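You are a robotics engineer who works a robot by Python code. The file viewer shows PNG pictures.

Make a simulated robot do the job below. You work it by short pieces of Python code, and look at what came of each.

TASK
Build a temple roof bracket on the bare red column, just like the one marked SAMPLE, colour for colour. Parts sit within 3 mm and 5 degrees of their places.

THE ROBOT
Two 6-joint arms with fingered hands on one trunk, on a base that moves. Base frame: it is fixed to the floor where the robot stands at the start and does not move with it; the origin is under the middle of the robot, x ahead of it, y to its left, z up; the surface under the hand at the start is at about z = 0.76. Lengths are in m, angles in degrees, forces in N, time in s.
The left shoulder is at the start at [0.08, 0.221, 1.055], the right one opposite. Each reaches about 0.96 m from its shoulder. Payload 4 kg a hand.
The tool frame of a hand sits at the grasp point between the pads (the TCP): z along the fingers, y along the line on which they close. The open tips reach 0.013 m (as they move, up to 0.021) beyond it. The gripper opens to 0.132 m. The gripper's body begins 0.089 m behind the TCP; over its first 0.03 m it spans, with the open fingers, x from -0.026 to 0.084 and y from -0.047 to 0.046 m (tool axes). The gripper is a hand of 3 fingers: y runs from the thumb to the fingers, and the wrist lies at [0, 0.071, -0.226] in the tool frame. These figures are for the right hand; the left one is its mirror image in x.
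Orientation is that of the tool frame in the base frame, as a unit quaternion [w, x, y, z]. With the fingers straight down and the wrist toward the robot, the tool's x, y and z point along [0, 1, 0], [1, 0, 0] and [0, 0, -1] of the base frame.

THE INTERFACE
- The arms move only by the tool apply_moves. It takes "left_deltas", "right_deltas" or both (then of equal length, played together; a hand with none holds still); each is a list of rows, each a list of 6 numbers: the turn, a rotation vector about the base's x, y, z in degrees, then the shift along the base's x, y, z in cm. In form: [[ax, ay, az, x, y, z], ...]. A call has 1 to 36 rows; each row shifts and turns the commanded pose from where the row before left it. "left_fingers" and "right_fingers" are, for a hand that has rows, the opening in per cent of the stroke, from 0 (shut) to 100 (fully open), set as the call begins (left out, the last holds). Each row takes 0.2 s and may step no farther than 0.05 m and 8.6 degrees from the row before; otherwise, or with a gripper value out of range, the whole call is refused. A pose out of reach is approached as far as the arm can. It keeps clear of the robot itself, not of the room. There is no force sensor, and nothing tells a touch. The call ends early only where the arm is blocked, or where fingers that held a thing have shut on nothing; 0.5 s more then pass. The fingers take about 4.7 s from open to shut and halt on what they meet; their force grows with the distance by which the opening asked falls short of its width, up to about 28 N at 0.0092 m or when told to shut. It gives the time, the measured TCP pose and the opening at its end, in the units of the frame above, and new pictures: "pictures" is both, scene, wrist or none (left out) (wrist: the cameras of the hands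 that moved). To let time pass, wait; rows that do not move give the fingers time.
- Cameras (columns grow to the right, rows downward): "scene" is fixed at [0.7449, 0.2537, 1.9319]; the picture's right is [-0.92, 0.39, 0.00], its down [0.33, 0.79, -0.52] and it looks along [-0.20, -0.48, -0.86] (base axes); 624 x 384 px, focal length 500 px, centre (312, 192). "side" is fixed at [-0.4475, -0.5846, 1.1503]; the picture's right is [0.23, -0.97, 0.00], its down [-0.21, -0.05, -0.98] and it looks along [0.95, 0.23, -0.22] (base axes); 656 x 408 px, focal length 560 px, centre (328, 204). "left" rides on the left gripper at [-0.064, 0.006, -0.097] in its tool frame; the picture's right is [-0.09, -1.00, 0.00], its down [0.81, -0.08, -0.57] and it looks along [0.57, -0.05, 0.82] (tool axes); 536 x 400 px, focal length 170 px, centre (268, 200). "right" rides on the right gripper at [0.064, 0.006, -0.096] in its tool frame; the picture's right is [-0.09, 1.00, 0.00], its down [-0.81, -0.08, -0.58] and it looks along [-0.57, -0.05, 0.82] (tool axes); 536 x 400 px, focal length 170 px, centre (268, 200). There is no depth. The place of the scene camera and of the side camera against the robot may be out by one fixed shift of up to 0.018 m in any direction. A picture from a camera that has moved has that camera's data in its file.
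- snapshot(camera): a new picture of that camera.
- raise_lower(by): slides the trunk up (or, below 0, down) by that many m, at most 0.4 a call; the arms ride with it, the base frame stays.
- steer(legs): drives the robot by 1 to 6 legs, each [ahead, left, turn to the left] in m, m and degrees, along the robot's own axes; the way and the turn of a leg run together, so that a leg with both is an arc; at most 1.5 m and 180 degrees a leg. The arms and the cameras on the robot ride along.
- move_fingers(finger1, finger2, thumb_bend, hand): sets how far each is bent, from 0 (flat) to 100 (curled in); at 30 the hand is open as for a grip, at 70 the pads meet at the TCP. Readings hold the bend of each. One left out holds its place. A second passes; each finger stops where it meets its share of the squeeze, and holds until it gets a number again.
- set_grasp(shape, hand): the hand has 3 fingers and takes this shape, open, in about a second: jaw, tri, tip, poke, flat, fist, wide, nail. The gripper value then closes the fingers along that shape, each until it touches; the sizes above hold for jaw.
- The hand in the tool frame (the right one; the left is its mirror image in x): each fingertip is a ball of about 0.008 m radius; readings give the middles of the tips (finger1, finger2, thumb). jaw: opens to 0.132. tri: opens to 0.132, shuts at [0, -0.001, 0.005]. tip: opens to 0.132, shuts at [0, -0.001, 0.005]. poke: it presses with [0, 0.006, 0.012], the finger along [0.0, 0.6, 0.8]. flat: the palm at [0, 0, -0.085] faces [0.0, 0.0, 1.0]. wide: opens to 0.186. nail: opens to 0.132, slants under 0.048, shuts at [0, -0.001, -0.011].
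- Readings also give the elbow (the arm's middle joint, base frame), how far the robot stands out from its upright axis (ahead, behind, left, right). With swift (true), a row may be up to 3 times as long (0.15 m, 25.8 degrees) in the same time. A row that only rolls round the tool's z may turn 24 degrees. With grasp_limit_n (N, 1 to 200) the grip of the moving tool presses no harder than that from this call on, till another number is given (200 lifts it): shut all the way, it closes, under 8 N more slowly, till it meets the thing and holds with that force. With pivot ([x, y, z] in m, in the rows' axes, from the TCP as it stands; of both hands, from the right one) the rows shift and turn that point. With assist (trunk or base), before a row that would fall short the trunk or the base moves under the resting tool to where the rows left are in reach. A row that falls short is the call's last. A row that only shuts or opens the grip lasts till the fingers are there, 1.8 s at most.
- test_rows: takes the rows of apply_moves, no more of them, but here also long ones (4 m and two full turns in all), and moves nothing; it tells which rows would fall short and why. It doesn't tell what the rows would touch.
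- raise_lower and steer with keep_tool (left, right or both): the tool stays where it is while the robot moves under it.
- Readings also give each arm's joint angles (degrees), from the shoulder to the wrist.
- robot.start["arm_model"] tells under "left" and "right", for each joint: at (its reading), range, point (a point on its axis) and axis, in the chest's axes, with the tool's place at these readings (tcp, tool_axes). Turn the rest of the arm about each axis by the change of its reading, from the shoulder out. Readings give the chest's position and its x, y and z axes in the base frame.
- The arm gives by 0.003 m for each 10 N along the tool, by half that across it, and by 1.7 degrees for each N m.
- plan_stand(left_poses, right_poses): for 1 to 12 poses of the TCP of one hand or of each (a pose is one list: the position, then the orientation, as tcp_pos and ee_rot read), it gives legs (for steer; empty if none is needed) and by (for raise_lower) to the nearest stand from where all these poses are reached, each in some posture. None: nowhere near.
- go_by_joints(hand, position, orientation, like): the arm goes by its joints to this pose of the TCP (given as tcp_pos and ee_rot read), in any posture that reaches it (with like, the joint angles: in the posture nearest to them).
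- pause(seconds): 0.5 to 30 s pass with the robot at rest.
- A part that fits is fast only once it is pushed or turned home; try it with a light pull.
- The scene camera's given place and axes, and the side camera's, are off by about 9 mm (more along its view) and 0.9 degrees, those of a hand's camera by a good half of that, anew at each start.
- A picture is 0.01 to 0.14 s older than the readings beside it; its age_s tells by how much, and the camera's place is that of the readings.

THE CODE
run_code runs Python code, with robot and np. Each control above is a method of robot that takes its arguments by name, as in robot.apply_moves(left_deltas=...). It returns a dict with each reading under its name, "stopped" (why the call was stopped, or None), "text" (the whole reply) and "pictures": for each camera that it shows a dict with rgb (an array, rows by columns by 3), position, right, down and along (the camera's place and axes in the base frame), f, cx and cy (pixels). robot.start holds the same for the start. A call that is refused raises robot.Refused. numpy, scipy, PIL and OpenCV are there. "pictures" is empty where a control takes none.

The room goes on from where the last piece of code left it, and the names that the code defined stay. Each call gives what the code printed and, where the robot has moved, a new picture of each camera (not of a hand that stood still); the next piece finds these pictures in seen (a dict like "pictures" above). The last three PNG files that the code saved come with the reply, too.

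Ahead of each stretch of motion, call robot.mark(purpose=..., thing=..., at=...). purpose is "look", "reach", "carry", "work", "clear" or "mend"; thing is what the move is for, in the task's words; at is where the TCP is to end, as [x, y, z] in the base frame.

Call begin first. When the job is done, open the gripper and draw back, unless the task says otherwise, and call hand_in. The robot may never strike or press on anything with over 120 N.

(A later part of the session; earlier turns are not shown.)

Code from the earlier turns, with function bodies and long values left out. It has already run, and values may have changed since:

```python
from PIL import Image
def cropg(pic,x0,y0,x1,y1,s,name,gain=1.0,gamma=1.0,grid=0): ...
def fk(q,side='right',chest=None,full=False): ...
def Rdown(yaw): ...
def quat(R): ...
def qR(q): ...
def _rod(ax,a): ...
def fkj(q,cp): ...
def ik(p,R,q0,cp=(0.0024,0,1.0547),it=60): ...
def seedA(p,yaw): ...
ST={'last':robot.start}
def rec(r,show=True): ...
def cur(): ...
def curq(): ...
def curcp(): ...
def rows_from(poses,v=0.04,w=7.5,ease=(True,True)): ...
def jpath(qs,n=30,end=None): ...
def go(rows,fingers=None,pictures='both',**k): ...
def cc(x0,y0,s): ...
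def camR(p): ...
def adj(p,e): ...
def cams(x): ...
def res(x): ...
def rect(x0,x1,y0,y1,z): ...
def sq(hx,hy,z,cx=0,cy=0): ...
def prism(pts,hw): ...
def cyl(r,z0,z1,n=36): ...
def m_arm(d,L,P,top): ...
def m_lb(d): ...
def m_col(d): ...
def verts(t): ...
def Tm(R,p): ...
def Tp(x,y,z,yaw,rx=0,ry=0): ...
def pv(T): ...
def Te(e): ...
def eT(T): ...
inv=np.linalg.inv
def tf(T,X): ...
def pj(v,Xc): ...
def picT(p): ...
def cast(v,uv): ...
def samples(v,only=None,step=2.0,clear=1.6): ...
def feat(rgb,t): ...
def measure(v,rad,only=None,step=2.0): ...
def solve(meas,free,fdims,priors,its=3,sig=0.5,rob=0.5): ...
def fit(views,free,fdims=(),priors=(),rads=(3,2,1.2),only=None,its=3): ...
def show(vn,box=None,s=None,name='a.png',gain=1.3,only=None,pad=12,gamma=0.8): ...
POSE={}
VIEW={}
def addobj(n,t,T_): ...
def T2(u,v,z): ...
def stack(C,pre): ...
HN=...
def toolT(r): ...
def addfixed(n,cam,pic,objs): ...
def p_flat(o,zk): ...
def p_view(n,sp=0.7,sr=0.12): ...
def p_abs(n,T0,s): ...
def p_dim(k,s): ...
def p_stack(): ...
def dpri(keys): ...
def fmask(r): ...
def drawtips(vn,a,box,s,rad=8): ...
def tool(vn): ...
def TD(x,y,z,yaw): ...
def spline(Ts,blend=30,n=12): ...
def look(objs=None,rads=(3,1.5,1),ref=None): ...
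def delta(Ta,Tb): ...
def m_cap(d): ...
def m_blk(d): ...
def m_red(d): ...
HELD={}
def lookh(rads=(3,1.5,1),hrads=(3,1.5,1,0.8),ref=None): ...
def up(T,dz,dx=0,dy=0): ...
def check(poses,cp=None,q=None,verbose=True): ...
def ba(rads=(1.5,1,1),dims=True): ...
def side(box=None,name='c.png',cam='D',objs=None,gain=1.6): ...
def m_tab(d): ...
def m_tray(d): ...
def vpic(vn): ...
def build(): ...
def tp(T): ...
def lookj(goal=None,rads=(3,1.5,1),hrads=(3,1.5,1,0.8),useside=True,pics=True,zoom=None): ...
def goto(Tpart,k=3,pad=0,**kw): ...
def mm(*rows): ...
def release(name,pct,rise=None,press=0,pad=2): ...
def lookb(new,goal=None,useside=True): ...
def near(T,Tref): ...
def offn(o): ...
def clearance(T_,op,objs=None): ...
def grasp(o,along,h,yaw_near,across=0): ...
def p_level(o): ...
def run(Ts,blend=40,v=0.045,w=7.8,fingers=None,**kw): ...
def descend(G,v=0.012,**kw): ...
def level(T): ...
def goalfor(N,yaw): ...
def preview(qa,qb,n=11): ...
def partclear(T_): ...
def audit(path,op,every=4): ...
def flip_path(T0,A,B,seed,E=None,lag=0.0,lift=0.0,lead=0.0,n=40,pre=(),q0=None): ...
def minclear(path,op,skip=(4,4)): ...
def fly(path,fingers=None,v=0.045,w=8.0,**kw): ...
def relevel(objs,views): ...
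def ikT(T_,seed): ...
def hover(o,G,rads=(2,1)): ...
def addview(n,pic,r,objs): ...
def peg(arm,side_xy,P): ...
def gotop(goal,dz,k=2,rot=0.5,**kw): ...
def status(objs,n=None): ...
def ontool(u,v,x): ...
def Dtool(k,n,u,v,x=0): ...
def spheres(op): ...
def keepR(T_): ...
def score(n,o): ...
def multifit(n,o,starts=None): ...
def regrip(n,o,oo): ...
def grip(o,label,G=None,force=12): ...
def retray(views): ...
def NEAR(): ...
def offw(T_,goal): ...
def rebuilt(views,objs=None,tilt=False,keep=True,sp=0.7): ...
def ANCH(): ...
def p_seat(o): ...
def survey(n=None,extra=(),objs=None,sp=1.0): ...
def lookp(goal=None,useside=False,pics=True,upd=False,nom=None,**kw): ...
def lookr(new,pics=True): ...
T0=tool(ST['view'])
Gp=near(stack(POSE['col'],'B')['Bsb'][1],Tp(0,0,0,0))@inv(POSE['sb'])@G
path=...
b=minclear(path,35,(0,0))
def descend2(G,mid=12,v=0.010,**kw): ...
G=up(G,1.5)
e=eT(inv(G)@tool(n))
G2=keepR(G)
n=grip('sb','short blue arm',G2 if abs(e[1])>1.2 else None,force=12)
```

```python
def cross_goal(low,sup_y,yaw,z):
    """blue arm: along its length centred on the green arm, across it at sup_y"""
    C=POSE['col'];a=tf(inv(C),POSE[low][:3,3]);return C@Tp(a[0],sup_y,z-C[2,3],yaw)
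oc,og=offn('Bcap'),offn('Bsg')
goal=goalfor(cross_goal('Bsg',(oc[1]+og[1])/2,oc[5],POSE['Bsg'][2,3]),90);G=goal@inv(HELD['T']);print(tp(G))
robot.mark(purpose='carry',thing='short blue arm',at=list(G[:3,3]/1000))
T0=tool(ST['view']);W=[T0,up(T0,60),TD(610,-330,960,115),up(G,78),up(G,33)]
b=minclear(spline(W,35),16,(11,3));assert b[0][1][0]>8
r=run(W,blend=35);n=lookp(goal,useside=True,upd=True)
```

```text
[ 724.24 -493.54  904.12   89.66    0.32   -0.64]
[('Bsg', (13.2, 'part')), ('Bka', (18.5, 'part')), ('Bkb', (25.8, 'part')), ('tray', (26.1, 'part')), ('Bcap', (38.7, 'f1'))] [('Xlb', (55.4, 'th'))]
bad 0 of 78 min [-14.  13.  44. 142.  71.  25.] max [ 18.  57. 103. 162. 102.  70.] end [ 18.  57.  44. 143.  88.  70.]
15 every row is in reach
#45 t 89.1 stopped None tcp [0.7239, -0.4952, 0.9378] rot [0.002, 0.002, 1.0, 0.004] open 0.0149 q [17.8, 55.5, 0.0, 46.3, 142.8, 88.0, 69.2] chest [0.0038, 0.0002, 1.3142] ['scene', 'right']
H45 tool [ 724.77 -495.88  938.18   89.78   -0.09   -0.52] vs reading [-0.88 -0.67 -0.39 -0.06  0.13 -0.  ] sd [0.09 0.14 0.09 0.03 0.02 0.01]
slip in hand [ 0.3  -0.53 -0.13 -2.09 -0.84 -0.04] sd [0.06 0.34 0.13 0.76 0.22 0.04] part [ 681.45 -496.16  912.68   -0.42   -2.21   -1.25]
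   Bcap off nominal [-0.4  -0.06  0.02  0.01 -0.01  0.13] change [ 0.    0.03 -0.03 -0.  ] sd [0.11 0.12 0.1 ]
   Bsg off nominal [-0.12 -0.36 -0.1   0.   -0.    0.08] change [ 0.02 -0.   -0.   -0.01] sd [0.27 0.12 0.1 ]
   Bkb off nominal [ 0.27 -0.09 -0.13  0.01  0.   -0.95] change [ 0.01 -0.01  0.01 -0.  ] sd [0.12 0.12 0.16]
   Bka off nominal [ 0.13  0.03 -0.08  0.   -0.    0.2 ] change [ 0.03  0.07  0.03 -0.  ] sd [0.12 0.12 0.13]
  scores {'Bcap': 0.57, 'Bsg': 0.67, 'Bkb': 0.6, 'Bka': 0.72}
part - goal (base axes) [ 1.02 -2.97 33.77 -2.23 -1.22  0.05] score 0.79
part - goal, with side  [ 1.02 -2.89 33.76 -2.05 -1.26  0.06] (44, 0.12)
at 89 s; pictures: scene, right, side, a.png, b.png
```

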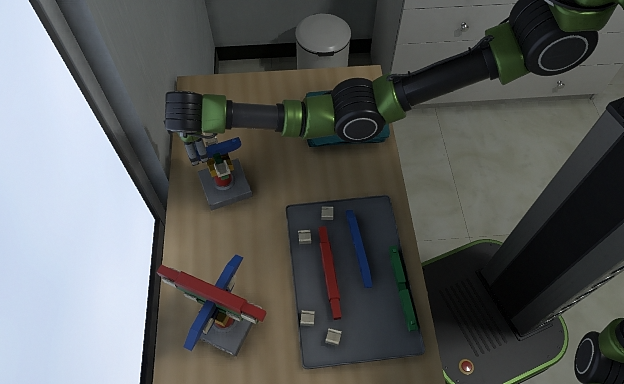

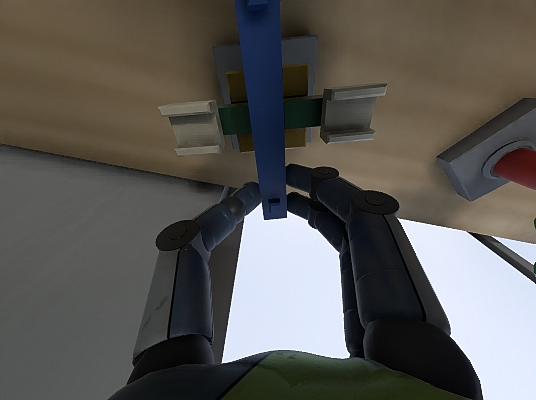

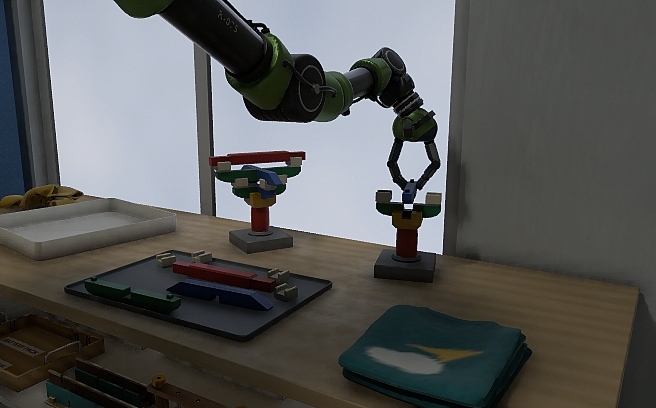

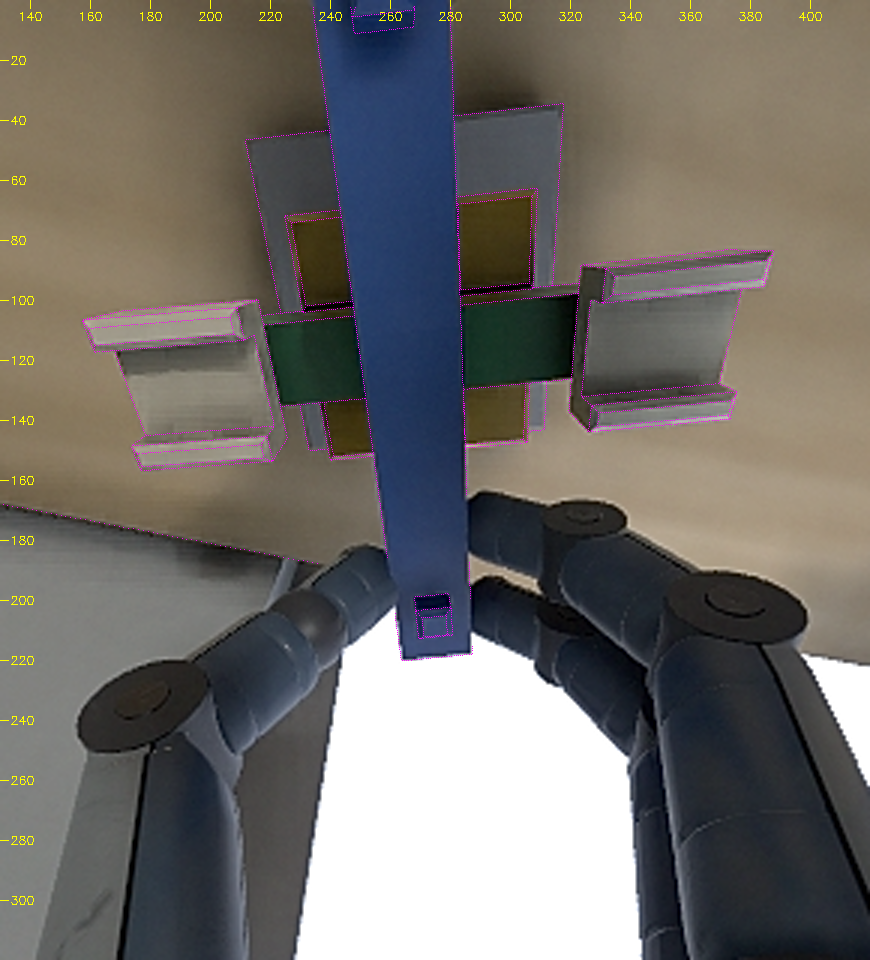

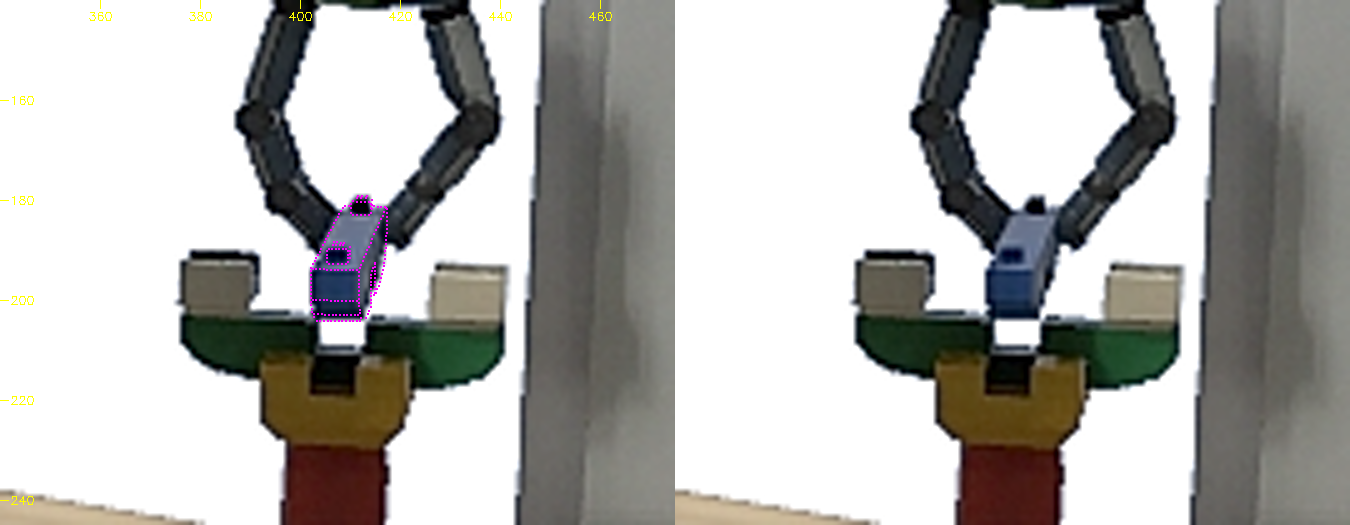

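```python
gotop(goal,28.5,3,rot=0.9);n=lookp(goal,useside=True,pics=False)
```

```text
step [ 1.85  1.13 -0.06 -0.53  2.04 -6.13]
#46 t 90.9 stopped None tcp [0.7243, -0.492, 0.9318] rot [-0.009, 0.002, 1.0, 0.019] open 0.0149 q [17.9, 56.7, 0.0, 43.1, 144.0, 87.9, 69.4] chest [0.0038, 0.0001, 1.3142] ['scene', 'right']
H46 tool [ 723.96 -491.84  931.69   89.77    1.17   -2.18] vs reading [ 0.34  0.16  0.12 -0.    0.14 -0.02] sd [0.04 0.05 0.05 0.02 0.01 0.01]
slip in hand [-0.01 -0.13  0.01 -0.29  0.03  0.  ] sd [0.06 0.36 0.13 0.81 0.22 0.04] part [ 680.08 -491.47  907.15   -0.4    -0.67    0.02]
part - goal (base axes) [-0.35  1.69 28.09 -0.66  0.02  0.1 ] score 0.73
part - goal, with side  [-0.34  1.93 28.03 -0.14 -0.06  0.12] (43, 0.24)
at 91 s; pictures: scene, right, side
```

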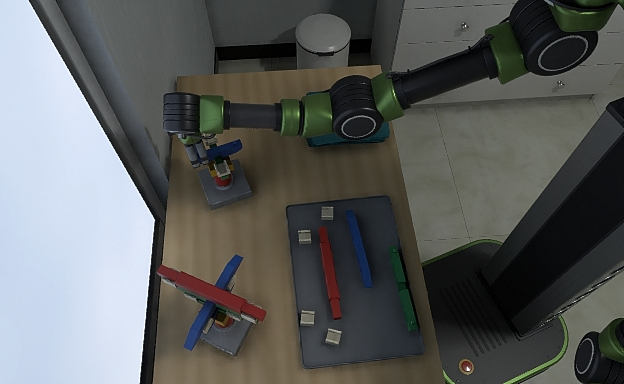

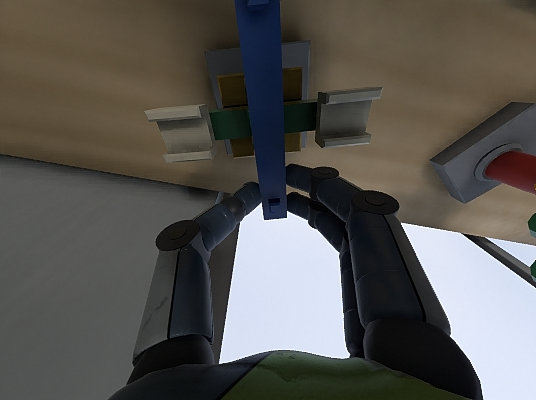

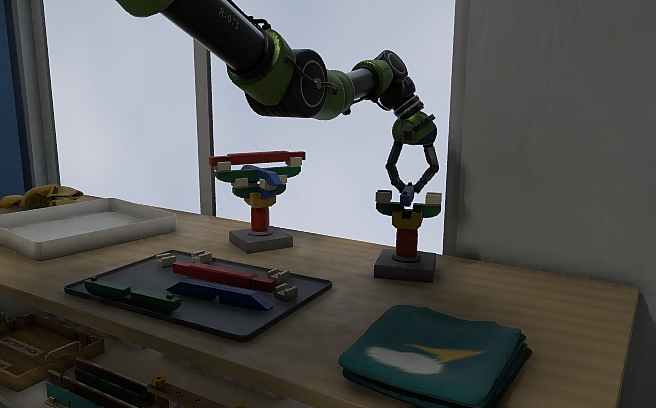

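```python
r=go(mm((0.3,-1.5,-0.5),(0,0,-1.0),(0,0,-3),(0,0,-4),(0,0,-3)));n=lookp(goal,useside=True,upd=True)
```

```text
#47 t 92.3 stopped None tcp [0.7244, -0.4921, 0.9198] rot [-0.009, 0.002, 1.0, 0.019] open 0.0154 q [18.0, 57.0, 0.0, 40.4, 143.9, 85.9, 70.8] chest [0.0038, 0.0001, 1.3142] ['scene', 'right']
H47 tool [ 725.08 -492.7   918.66   89.78    1.17   -2.18] vs reading [-0.7  -0.64  1.1  -0.    0.13 -0.03] sd [0.07 0.11 0.08 0.03 0.02 0.01]
slip in hand [-0.29 -0.61  0.75  0.54  0.84  0.42] sd [0.06 0.41 0.12 0.92 0.21 0.04] part [ 680.92 -492.7   894.82    0.03    0.4     0.78]
   Bcap off nominal [-0.38 -0.02 -0.01  0.01 -0.01  0.17] change [ 0.02  0.05 -0.03  0.03] sd [0.11 0.11 0.08]
   Bsg off nominal [-0.1  -0.22 -0.08  0.    0.    0.08] change [0.04 0.01 0.   0.01] sd [0.29 0.11 0.08]
   Bkb off nominal [ 0.28 -0.03 -0.08  0.02  0.   -0.85] change [ 0.05  0.    0.04 -0.02] sd [0.11 0.12 0.12]
   Bka off nominal [ 0.16  0.07 -0.14  0.   -0.01  0.18] change [ 0.05  0.06  0.06 -0.02] sd [0.11 0.12 0.11]
  scores {'Bcap': 0.5, 'Bsg': 0.63, 'Bkb': 0.63, 'Bka': 0.69}
part - goal (base axes) [ 0.51  0.49 15.88  0.39  0.8   0.53] score 0.82
part - goal, with side  [ 0.52  0.55 15.86  0.53  0.78  0.53] (34, 0.18)
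at 92 s; pictures: scene, right, side, a.png, b.png
```

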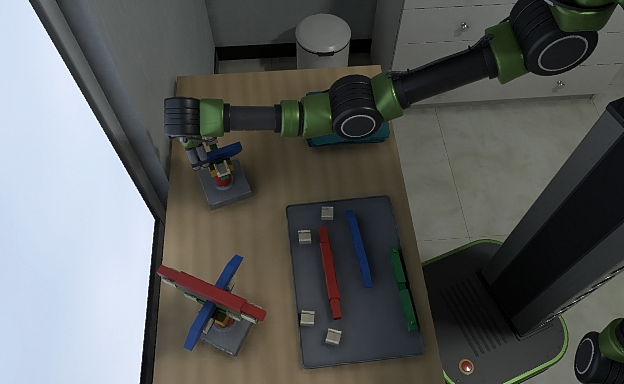

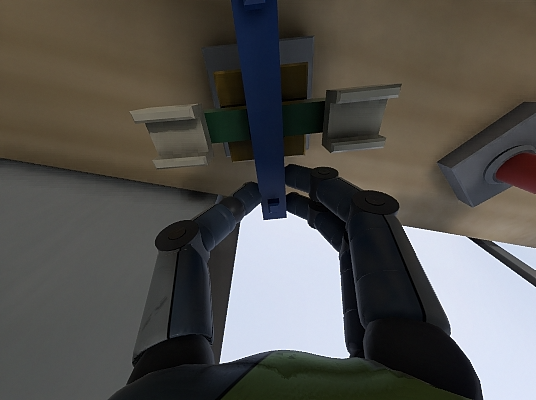

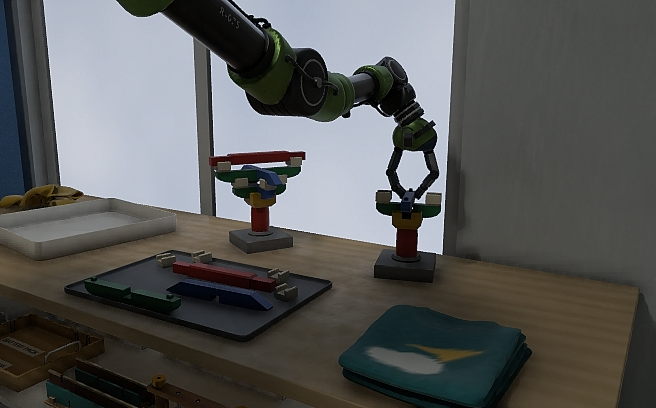

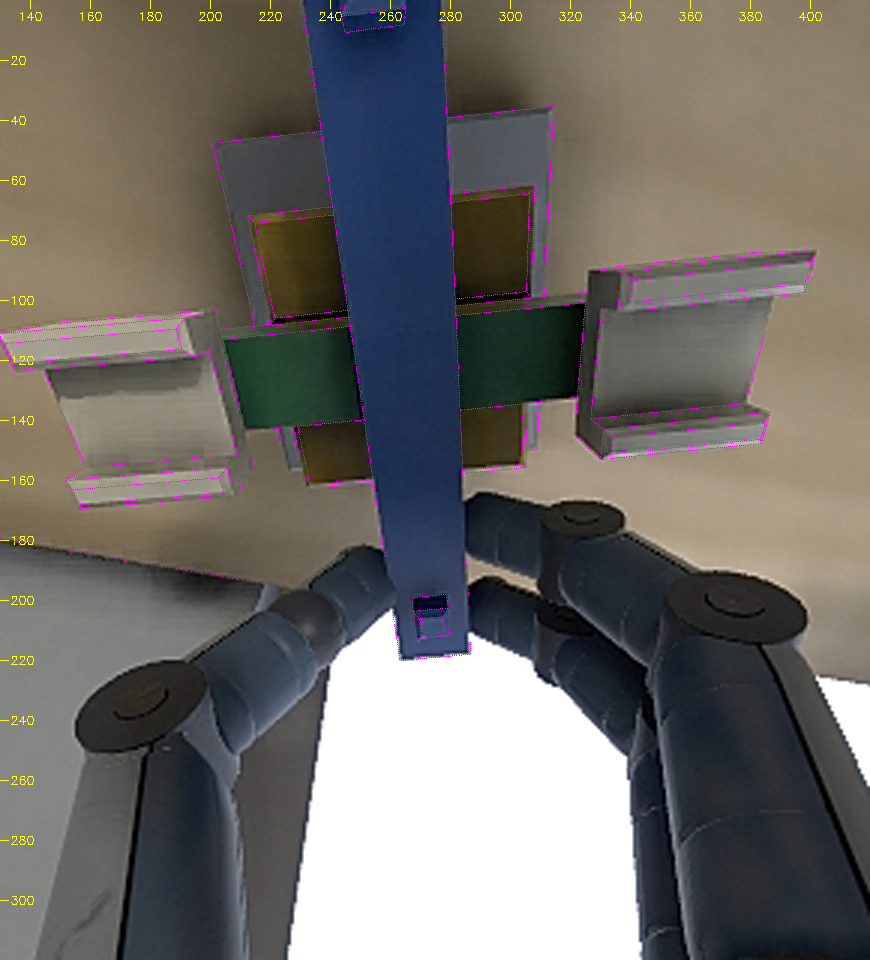

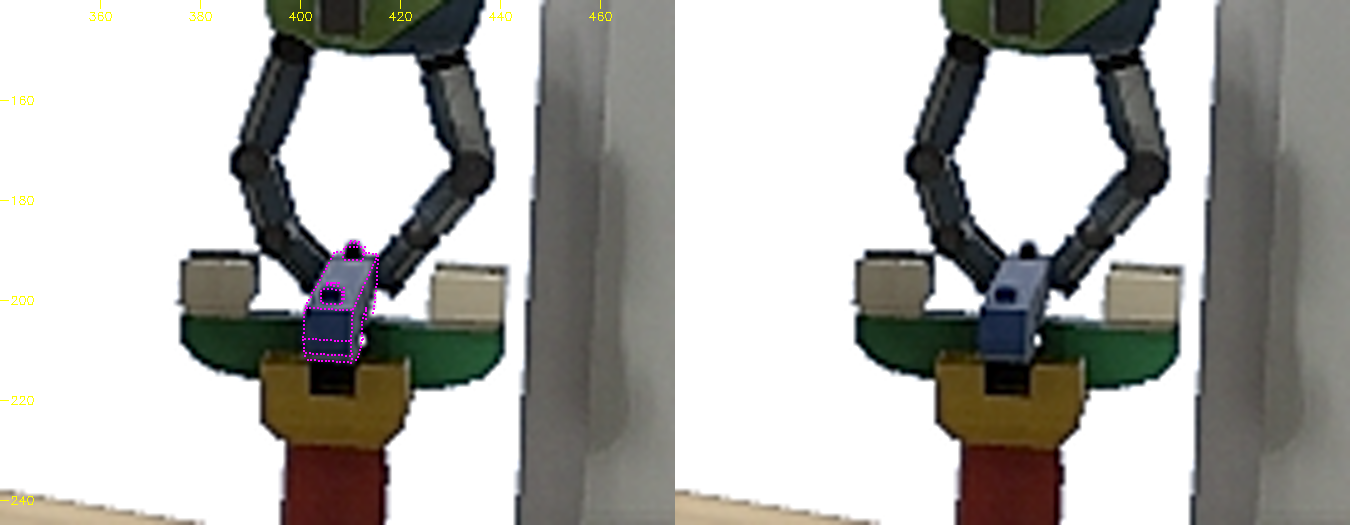

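```python
r=go(mm((-0.7,-1.0,-0.3),(0,0,-1.0),(0,0,-1.7),(0,0,-2)));n=lookp(goal,useside=False,pics=False)
```

```text
#48 t 93.5 stopped None tcp [0.7237, -0.4943, 0.9146] rot [-0.009, 0.002, 1.0, 0.019] open 0.0154 q [18.1, 56.6, 0.0, 40.6, 143.9, 85.7, 70.9] chest [0.0039, 0.0001, 1.3142] ['scene', 'right']
H48 tool [ 722.7  -492.86  914.73   89.79    0.79   -2.16] vs reading [ 1.01  1.44 -0.05  0.01 -0.24 -0.04] sd [0.05 0.06 0.06 0.02 0.01 0.01]
slip in hand [ 0.06  0.11 -0.14 -0.09 -0.18 -0.24] sd [0.06 0.38 0.13 0.84 0.22 0.04] part [ 678.76 -492.68  890.43   -0.21    0.42    0.2 ]
part - goal (base axes) [-1.67  0.47 11.37  0.43  0.2   0.29] score 0.8
at 93 s; pictures: scene, right, side
```

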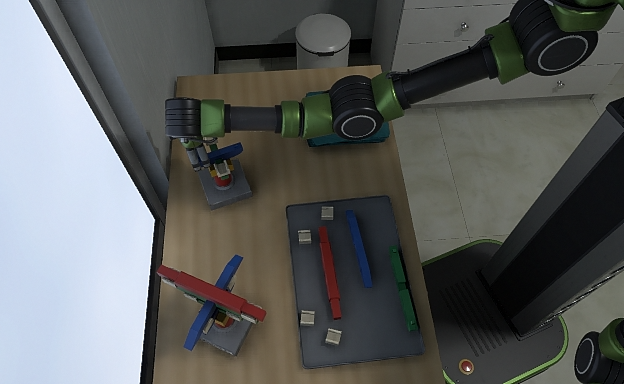

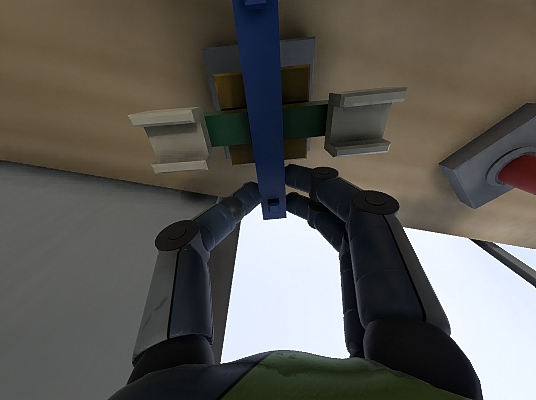

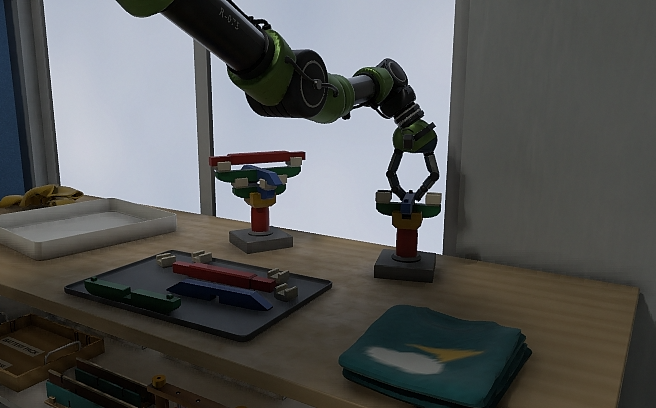

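```python
def scoreall(n,objs):
    v=VIEW[n];M=measure(v,1.0,objs);r=((M[:,4:6]-M[:,11:13])*M[:,6:8]).sum(1)
    return float((M[:,13]*np.exp(-0.5*(r/0.35)**2)).sum()/max(len(samples(v,objs)[0]),1))
def register(n,first=None,then=None):
    first=first or ANCH();then=then or NEAR();v=VIEW[n];A=v['given']@POSE['HE'];B=v['tool']@HN@POSE['HE'];M=A@Te(eT(inv(A)@B)/2);res=[]
    held=HELD.get('obj') if HELD.get('obj') in v['objs'] else None
    for T_ in [POSE[n].copy(),B,M]+[M@Te(np.array(e+(0,0,0),float)) for e in [(1,0,0),(-1,0,0),(0,1,0),(0,-1,0)]]:
        POSE[n]=T_
        for objs,rads in ((first,(3,1.5)),(then,(1.2,0.9))):
            if held: POSE[held]=tool(n)@HELD['T']
            fit([n],[n],[],[p_view(n)],rads=rads,only=objs,its=2)
        if held: POSE[held]=tool(n)@HELD['T']
        res.append((scoreall(n,then),POSE[n].copy()))
    POSE[n]=max(res,key=lambda r:r[0])[1]
    if held: POSE[held]=tool(n)@HELD['T']
    print(n,'reg',[round(r[0],2) for r in res],'tool',tp(tool(n)),'vs reading',eT(inv(v['tool'])@tool(n)).round(2))
def lookp(goal=None,useside=False,pics=True,upd=False,nom=None,**kw):
    import io,contextlib
    with contextlib.redirect_stdout(io.StringIO()) as f: n=lookh(ref=ANCH())
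    print(f.getvalue().split('\n')[2].split('part')[0]);o=HELD['obj'];k='D'+n[1:];register(n)
    addfixed(k,'D',robot.snapshot(camera='side')['pictures']['side'],VIEW[n]['objs'])
    if upd: survey(n,**kw)
    VIEW[k]['skip']=[x for x in VIEW[k]['objs'] if x!=o]
    if goal is not None: print('part - goal (base axes)',offw(POSE[o],goal),'score',round(score(n,o),2))
    if useside:
        st=fit([n,k],[n,o],[],[p_view(n),p_abs(o,POSE[o],[10]*6)],rads=(1.2,1),only=NEAR()+[o]);HELD['T']=inv(tool(n))@POSE[o]
        if goal is not None: print('part - goal, with side ',offw(POSE[o],goal),st.get((k,o)))
    if nom: print('part - nominal',offw(POSE[o],near(stack(POSE['col'],'B')[nom][1],POSE[o])))
    if pics:
        show(n,(130,0,420,320),3,name='a.png');box=(340,140,475,245)
        Image.fromarray(np.hstack([show(k,box,5,None,1.6),cropg(VIEW[k],*box,5,None,1.6,0.8)])).save('b.png')
    return n
register(n);survey(n);print(offw(POSE[HELD['obj']],goal));show(n,(130,0,420,240),4)
```

```text
H48 reg [0.67, 0.67, 0.67, 0.67, 0.67, 0.67, 0.4] tool [ 723.72 -493.24  915.33   89.8     1.2    -2.2 ] vs reading [ 0.    1.08 -0.69 -0.02  0.16 -0.05]
   Bcap off nominal [-0.36 -0.01 -0.06  0.01 -0.    0.13] change [ 0.02  0.01 -0.05 -0.04] sd [0.1  0.1  0.08]
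   Bsg off nominal [-0.12 -0.22 -0.08  0.   -0.    0.  ] change [0.04 0.01 0.   0.  ] sd [0.3  0.11 0.08]
   Bkb off nominal [ 0.19  0.13 -0.11  0.02  0.   -0.91] change [ 0.04 -0.01  0.04 -0.01] sd [0.11 0.12 0.11]
   Bka off nominal [ 0.21  0.22 -0.13  0.   -0.    0.11] change [ 0.05  0.04  0.05 -0.  ] sd [0.11 0.11 0.1 ]
  scores {'Bcap': 0.51, 'Bsg': 0.67, 'Bkb': 0.62, 'Bka': 0.74}
[-0.83  0.21 12.3   0.44  0.6   0.28]
at 93 s; pictures: a.png
```

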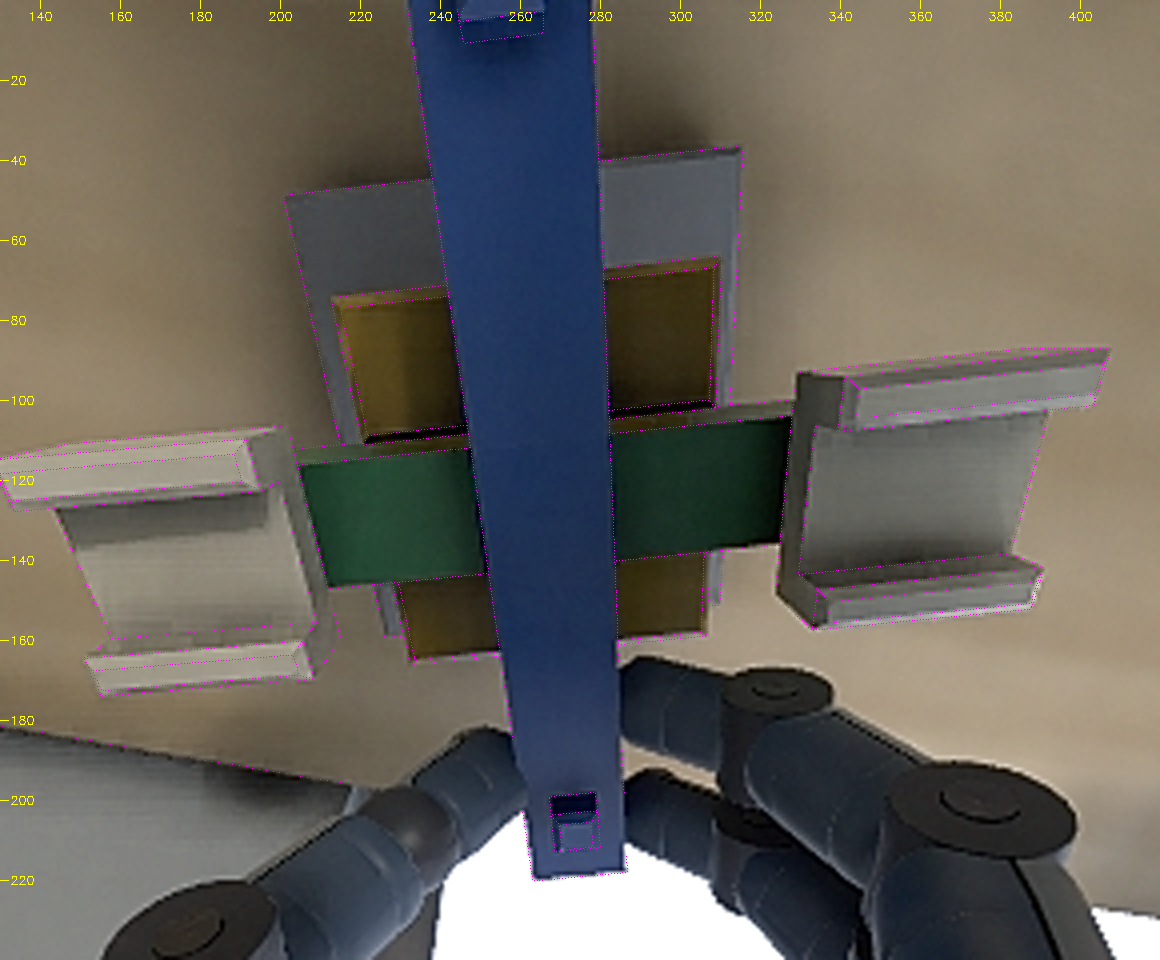

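```python
r=go(mm((0.7,-0.1,0),(0,0,-1.0),(0,0,-1.8)));n=lookp(goal,pics=False)
```

```text
#49 t 94.6 stopped None tcp [0.724, -0.4924, 0.9112] rot [-0.009, 0.002, 1.0, 0.019] open 0.0154 q [18.0, 56.7, 0.0, 39.7, 143.8, 85.1, 71.4] chest [0.0038, 0.0001, 1.3142] ['scene', 'right']
slip in hand [-0.   -0.26  0.01 -0.28  0.01  0.13] sd [0.06 0.38 0.13 0.84 0.22 0.04] 
H49 reg [0.54, 0.54, 0.53, 0.54, 0.52, 0.55, 0.39] tool [ 724.56 -492.59  911.46   89.72    1.29   -2.16] vs reading [-0.56 -0.18 -0.28  0.02  0.25  0.03]
part - goal (base axes) [-0.02  0.51  8.49  0.16  0.7   0.38] score 0.74
at 95 s; pictures: scene, right, side
```

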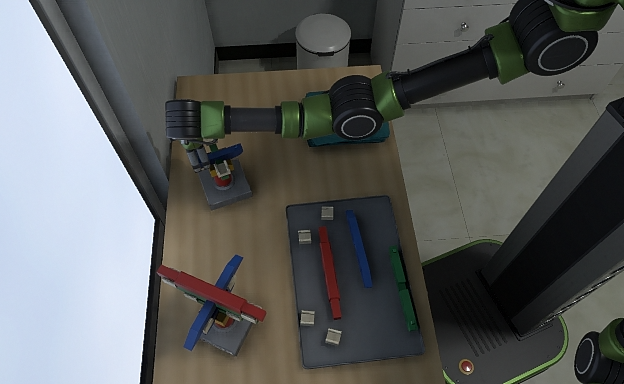

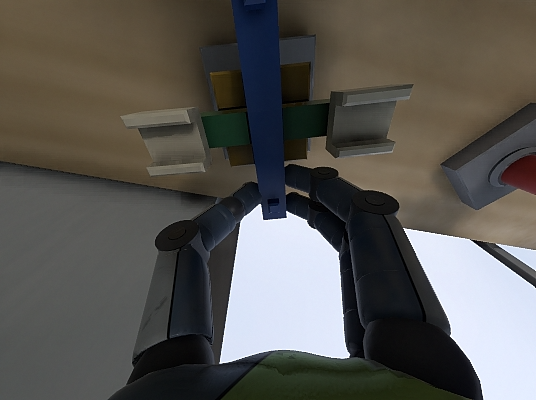

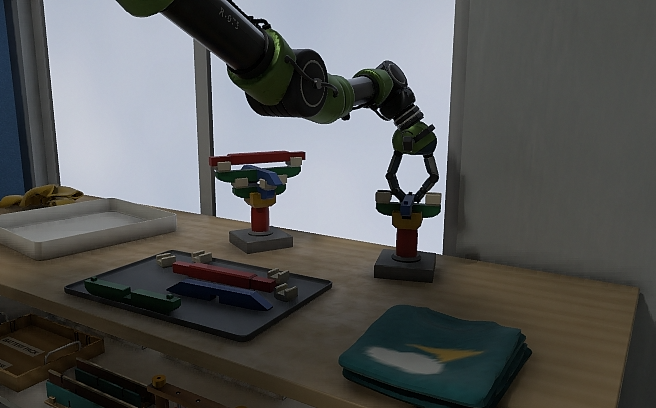

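```python
r=go(mm((0,-0.5,-1.5),(0,-0.2,-2.5),(0,0,-2.3),(0,0,-1.5)));n=lookp(goal,upd=True)
```

```text
#50 t 95.6 stopped None tcp [0.7239, -0.4933, 0.9046] rot [-0.009, 0.002, 1.0, 0.019] open 0.0154 q [18.0, 56.6, 0.0, 38.8, 143.8, 84.2, 72.0] chest [0.0038, 0.0002, 1.3143] ['scene', 'right']
slip in hand [ 0.01 -0.01 -0.01 -0.07 -0.02 -0.1 ] sd [0.06 0.37 0.13 0.81 0.22 0.04] 
H50 reg [0.52, 0.52, 0.52, 0.52, 0.52, 0.39, 0.52] tool [ 723.68 -492.89  904.45   89.75    1.12   -2.16] vs reading [0.21 0.4  0.17 0.01 0.08 0.  ]
   Bcap off nominal [-0.26  0.11  0.01  0.01  0.    0.39] change [0.11 0.11 0.07 0.26] sd [0.1  0.1  0.07]
   Bsg off nominal [-0.34 -0.84 -0.08 -0.    0.01  0.4 ] change [0.12 0.04 0.01 0.01] sd [0.12 0.11 0.06]
   Bkb off nominal [ 0.36  0.29 -0.13  0.02  0.01 -0.51] change [ 0.13  0.02  0.05 -0.  ] sd [0.1  0.12 0.09]
   Bka off nominal [-0.29  0.44 -0.15 -0.02 -0.    0.49] change [0.13 0.08 0.07 0.02] sd [0.1  0.11 0.08]
  scores {'Bcap': 0.59, 'Bsg': 0.73, 'Bkb': 0.62, 'Bka': 0.74}
part - goal (base axes) [-0.71  0.32  1.36  0.08  0.54  0.31] score 0.7
at 96 s; pictures: scene, right, side, a.png, b.png
```

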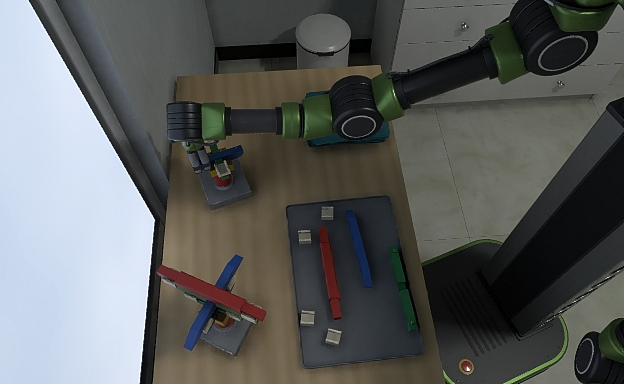

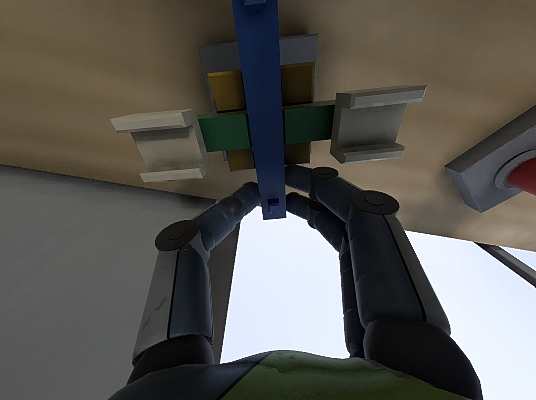

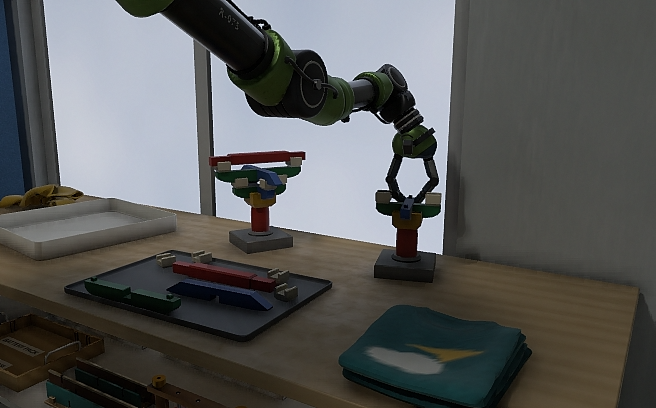

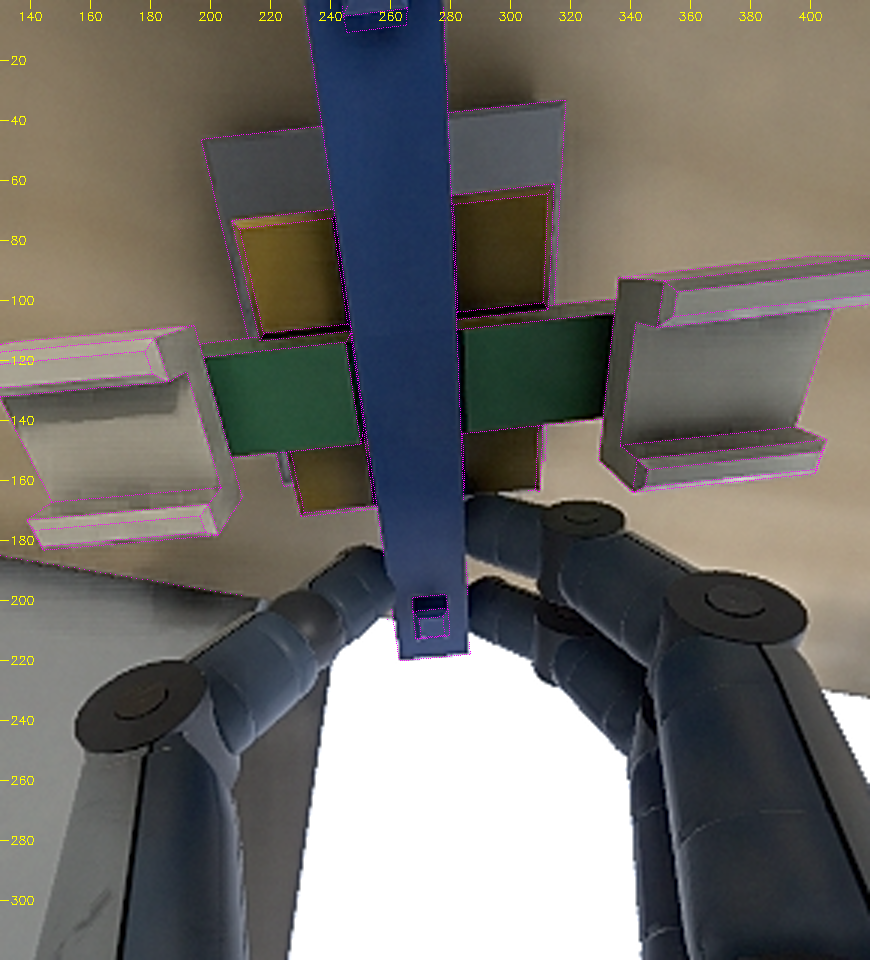

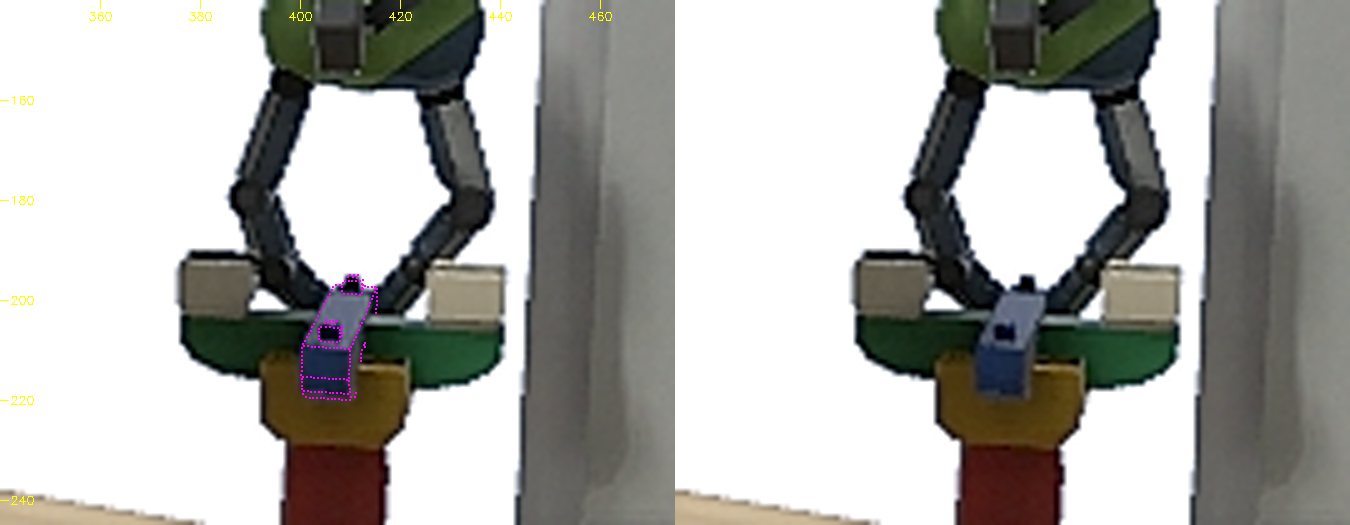

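```python
go(mm((0.4,0,-1.1)),pictures=None)
POSE['Bsg']=up(POSE['Bsg'],0,0,1.0)
r=release('Bsb',23,rise=42,pad=1);n=lookr('Bsb')
```

```text
#51 t 96.2 stopped None tcp [0.7244, -0.4929, 0.9041] rot [-0.009, 0.003, 1.0, 0.019] open 0.0156 q [18.0, 57.0, 0.0, 37.9, 143.8, 83.9, 72.3] chest [0.0034, 0.0006, 1.3143] []
#52 t 98.5 stopped None tcp [0.7228, -0.4933, 0.9456] rot [-0.009, 0.002, 1.0, 0.019] open 0.0308 q [18.1, 57.2, 0.0, 44.3, 144.0, 89.1, 68.3] chest [0.0038, 0.0002, 1.3142] ['scene', 'right']
H52 tool [ 724.08 -493.66  944.65   89.78    1.11   -2.16] vs reading [-1.3  -0.39  0.91  0.02  0.08 -0.03] sd [0.11 0.13 0.1  0.03 0.02 0.01]
   Bcap off nominal [-0.21  0.05  0.01  0.01 -0.01  1.14] change [ 0.04 -0.06  0.    0.75] sd [0.09 0.12 0.11]
   Bsg off nominal [-0.45 -0.39 -0.04  0.01 -0.    1.12] change [-0.   -0.11 -0.   -0.02] sd [0.29 0.1  0.1 ]
   Bkb off nominal [ 0.65 -0.61 -0.11  0.01 -0.01  0.29] change [-0.01 -0.12  0.01 -0.01] sd [0.11 0.1  0.17]
   Bka off nominal [-1.36 -0.66 -0.08  0.   -0.02  1.27] change [-0.01 -0.06  0.02  0.01] sd [0.11 0.09 0.16]
   Bsb off nominal [-0.74 -0.37 -0.07  0.01 -0.    0.99] change [-0.04 -0.09  0.04 -0.  ] sd [0.09 0.1  0.05]
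  scores {'Bcap': 0.53, 'Bsg': 0.76, 'Bkb': 0.6, 'Bka': 0.67, 'Bsb': 0.69}
free fit Bsb [-0.76 -0.55 -0.14 -0.4   0.02  1.  ] sd [0.09 0.28 0.17 0.62 0.25 0.05]
at 98 s; pictures: scene, right, side, a.png, b.png
```

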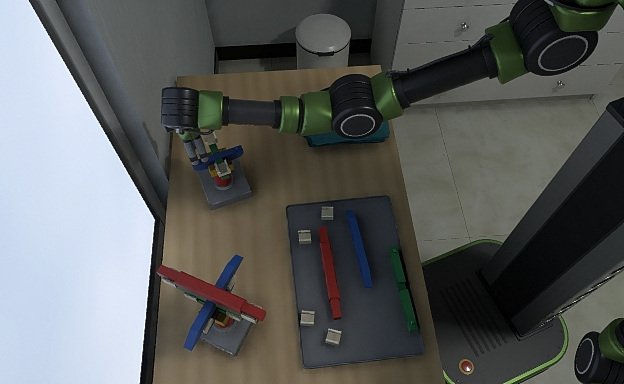

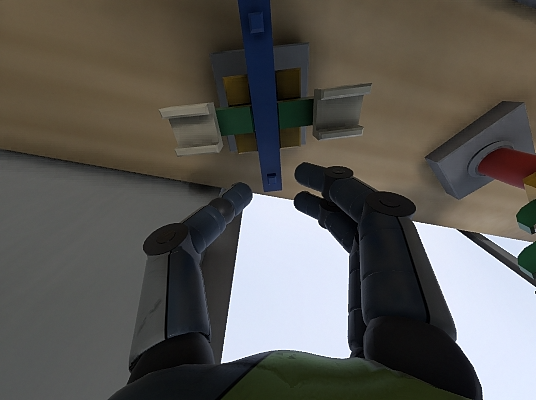

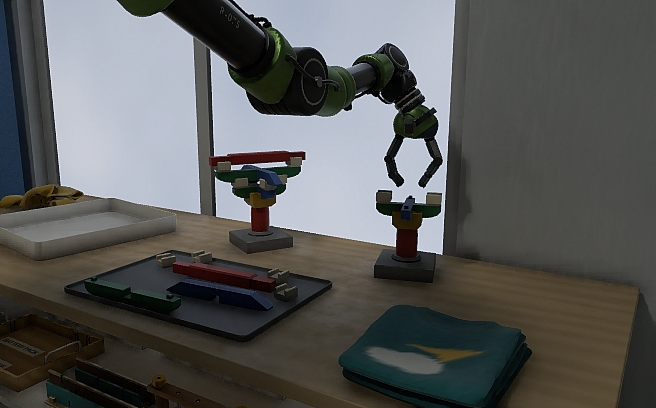

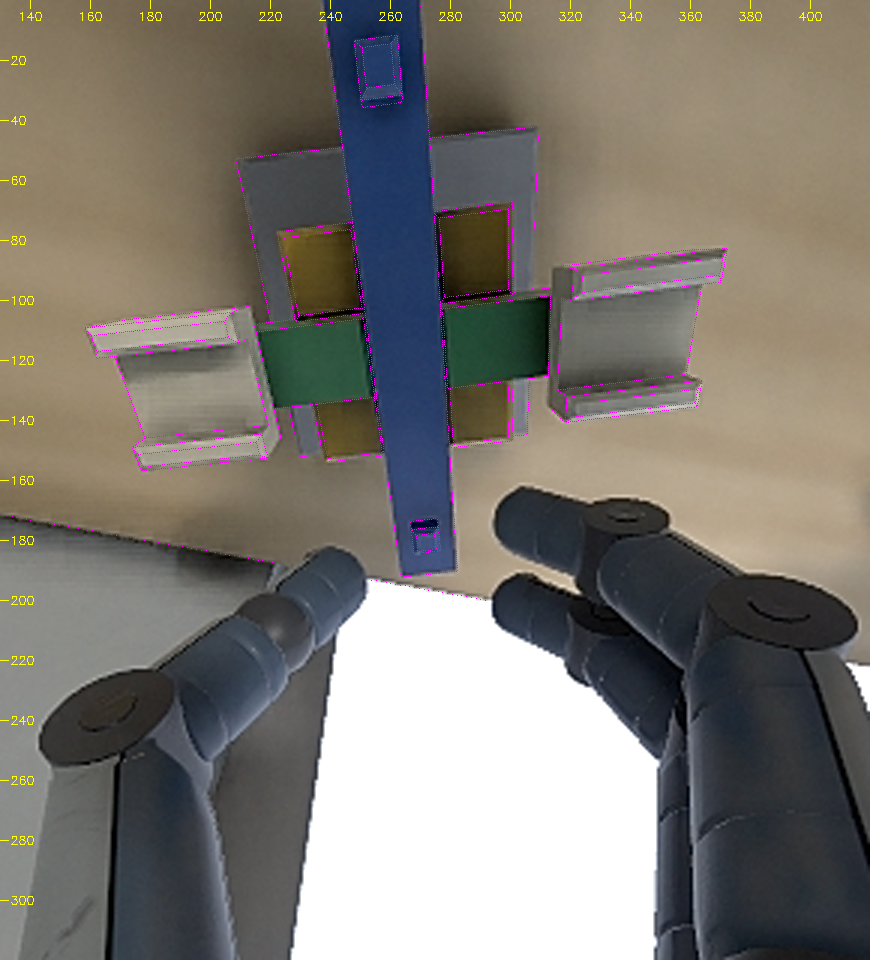

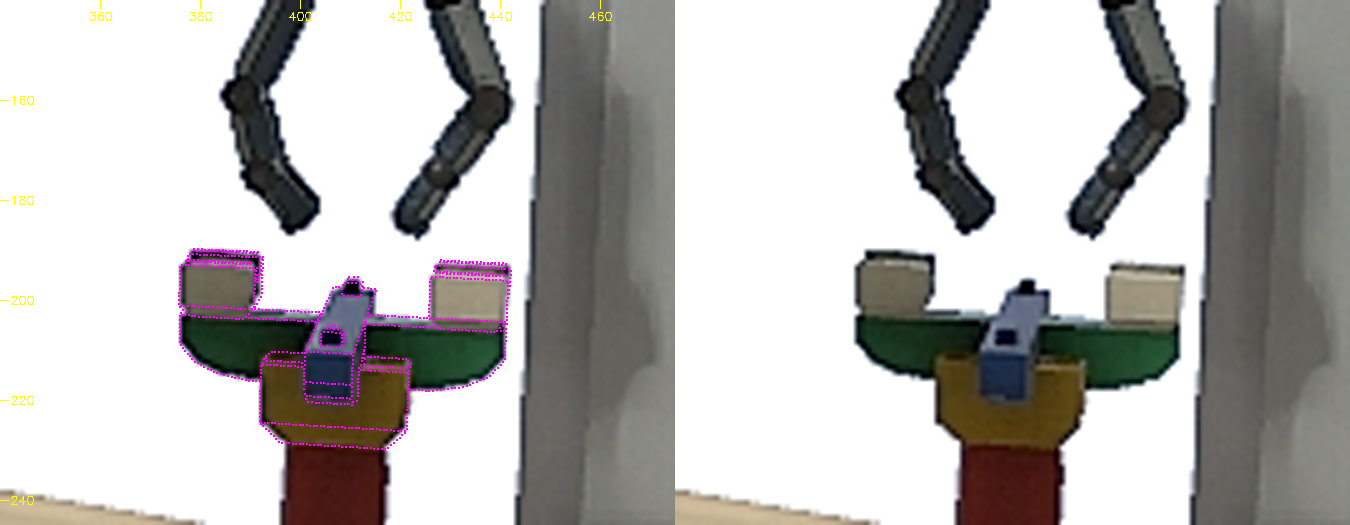

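```python
seedB=[0,12,92,138,110,95]
for o,y in [('k2',70),('k3',65)]:
    for th in (-6,-9):
        G=grasp(o,0,14.5,y)@Tp(0,0,4.7,0)@Tp(0,0,0,0,0,th)@Tp(0,0,-4.7,0)
        print(o,th,ikT(G,seedB),ikT(up(G,25),seedB),ikT(up(G,55),seedB),clearance(G,36))
        for s in (1,-1):
            Gp=TD(680+50*s,-493,924,90)@Tp(0,0,0,0,0,th);print('    ',ikT(Gp,curq()),ikT(up(Gp,55),curq()),list(clearance(Gp,41).items())[:2])
```

```text
k2 -6 (array([ -4.,  13.,  92., 138., 112., 102.]), True) (array([ -4.,  14.,  95., 137., 115.,  99.]), True) (array([ -4.,  15.,  98., 135., 115.,  95.]), False) {'k2': (3.6, 'f1'), 'tray': (5.7, 'f1'), 'tab': (9.5, 'f1'), 'red': (15.3, 'f1'), 'k3': (38.4, 'th')}
     (array([ 18.,  51.,  52., 144.,  85.,  72.]), True) (array([ 18.,  53.,  57., 144.,  91.,  67.]), True) [('Bka', (13.7, 'f1')), ('Bsb', (15.9, 'f1'))]
     (array([ 21.,  34.,  83., 145.,  95.,  61.]), True) (array([ 21.,  38.,  87., 144., 100.,  57.]), True) [('Bka', (15.1, 'f2')), ('Bsb', (16.4, 'f1'))]
k2 -9 (array([ -5.,  11.,  94., 137., 110., 104.]), True) (array([ -5.,  12.,  97., 136., 113., 101.]), True) (array([ -5.,  13., 100., 135., 115.,  97.]), False) {'k2': (3.6, 'f1'), 'tray': (5.0, 'f1'), 'tab': (8.9, 'f1'), 'red': (14.3, 'f1'), 'k3': (37.2, 'th')}
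     (array([ 18.,  48.,  57., 145.,  84.,  72.]), True) (array([ 18.,  51.,  61., 145.,  90.,  68.]), True) [('Bka', (12.8, 'f1')), ('Bsb', (15.5, 'f1'))]
     (array([ 21.,  32.,  86., 146.,  93.,  62.]), True) (array([ 21.,  36.,  90., 146.,  99.,  58.]), True) [('Bka', (15.0, 'f2')), ('Bsb', (16.1, 'f1'))]
k3 -6 (array([  1.,   2., 106., 137., 114., 100.]), True) (array([  1.,   3., 109., 136., 115.,  97.]), False) (array([  1.,   4., 113., 134., 115.,  93.]), False) {'red': (2.5, 'f2'), 'k3': (3.6, 'f1'), 'tray': (5.6, 'f1'), 'tab': (9.4, 'f1'), 'k2': (27.0, 'f2')}
     (array([ 18.,  51.,  52., 144.,  85.,  72.]), True) (array([ 18.,  53.,  57., 144.,  91.,  67.]), True) [('Bka', (13.7, 'f1')), ('Bsb', (15.9, 'f1'))]
     (array([ 21.,  34.,  83., 145.,  95.,  61.]), True) (array([ 21.,  38.,  87., 144., 100.,  57.]), True) [('Bka', (15.1, 'f2')), ('Bsb', (16.4, 'f1'))]
k3 -9 (array([  0.,   0., 107., 137., 112., 103.]), True) (array([  0.,   1., 111., 135., 115.,  99.]), False) (array([ -0.,   2., 114., 134., 115.,  95.]), False) {'red': (2.8, 'f2'), 'k3': (3.6, 'f1'), 'tray': (5.0, 'f1'), 'tab': (8.8, 'f1'), 'k2': (28.1, 'f2')}
     (array([ 18.,  48.,  57., 145.,  84.,  72.]), True) (array([ 18.,  51.,  61., 145.,  90.,  68.]), True) [('Bka', (12.8, 'f1')), ('Bsb', (15.5, 'f1'))]
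     (array([ 21.,  32.,  86., 146.,  93.,  62.]), True) (array([ 21.,  36.,  90., 146.,  99.,  58.]), True) [('Bka', (15.0, 'f2')), ('Bsb', (16.1, 'f1'))]
at 98 s; pictures: none, as the robot has not moved
```

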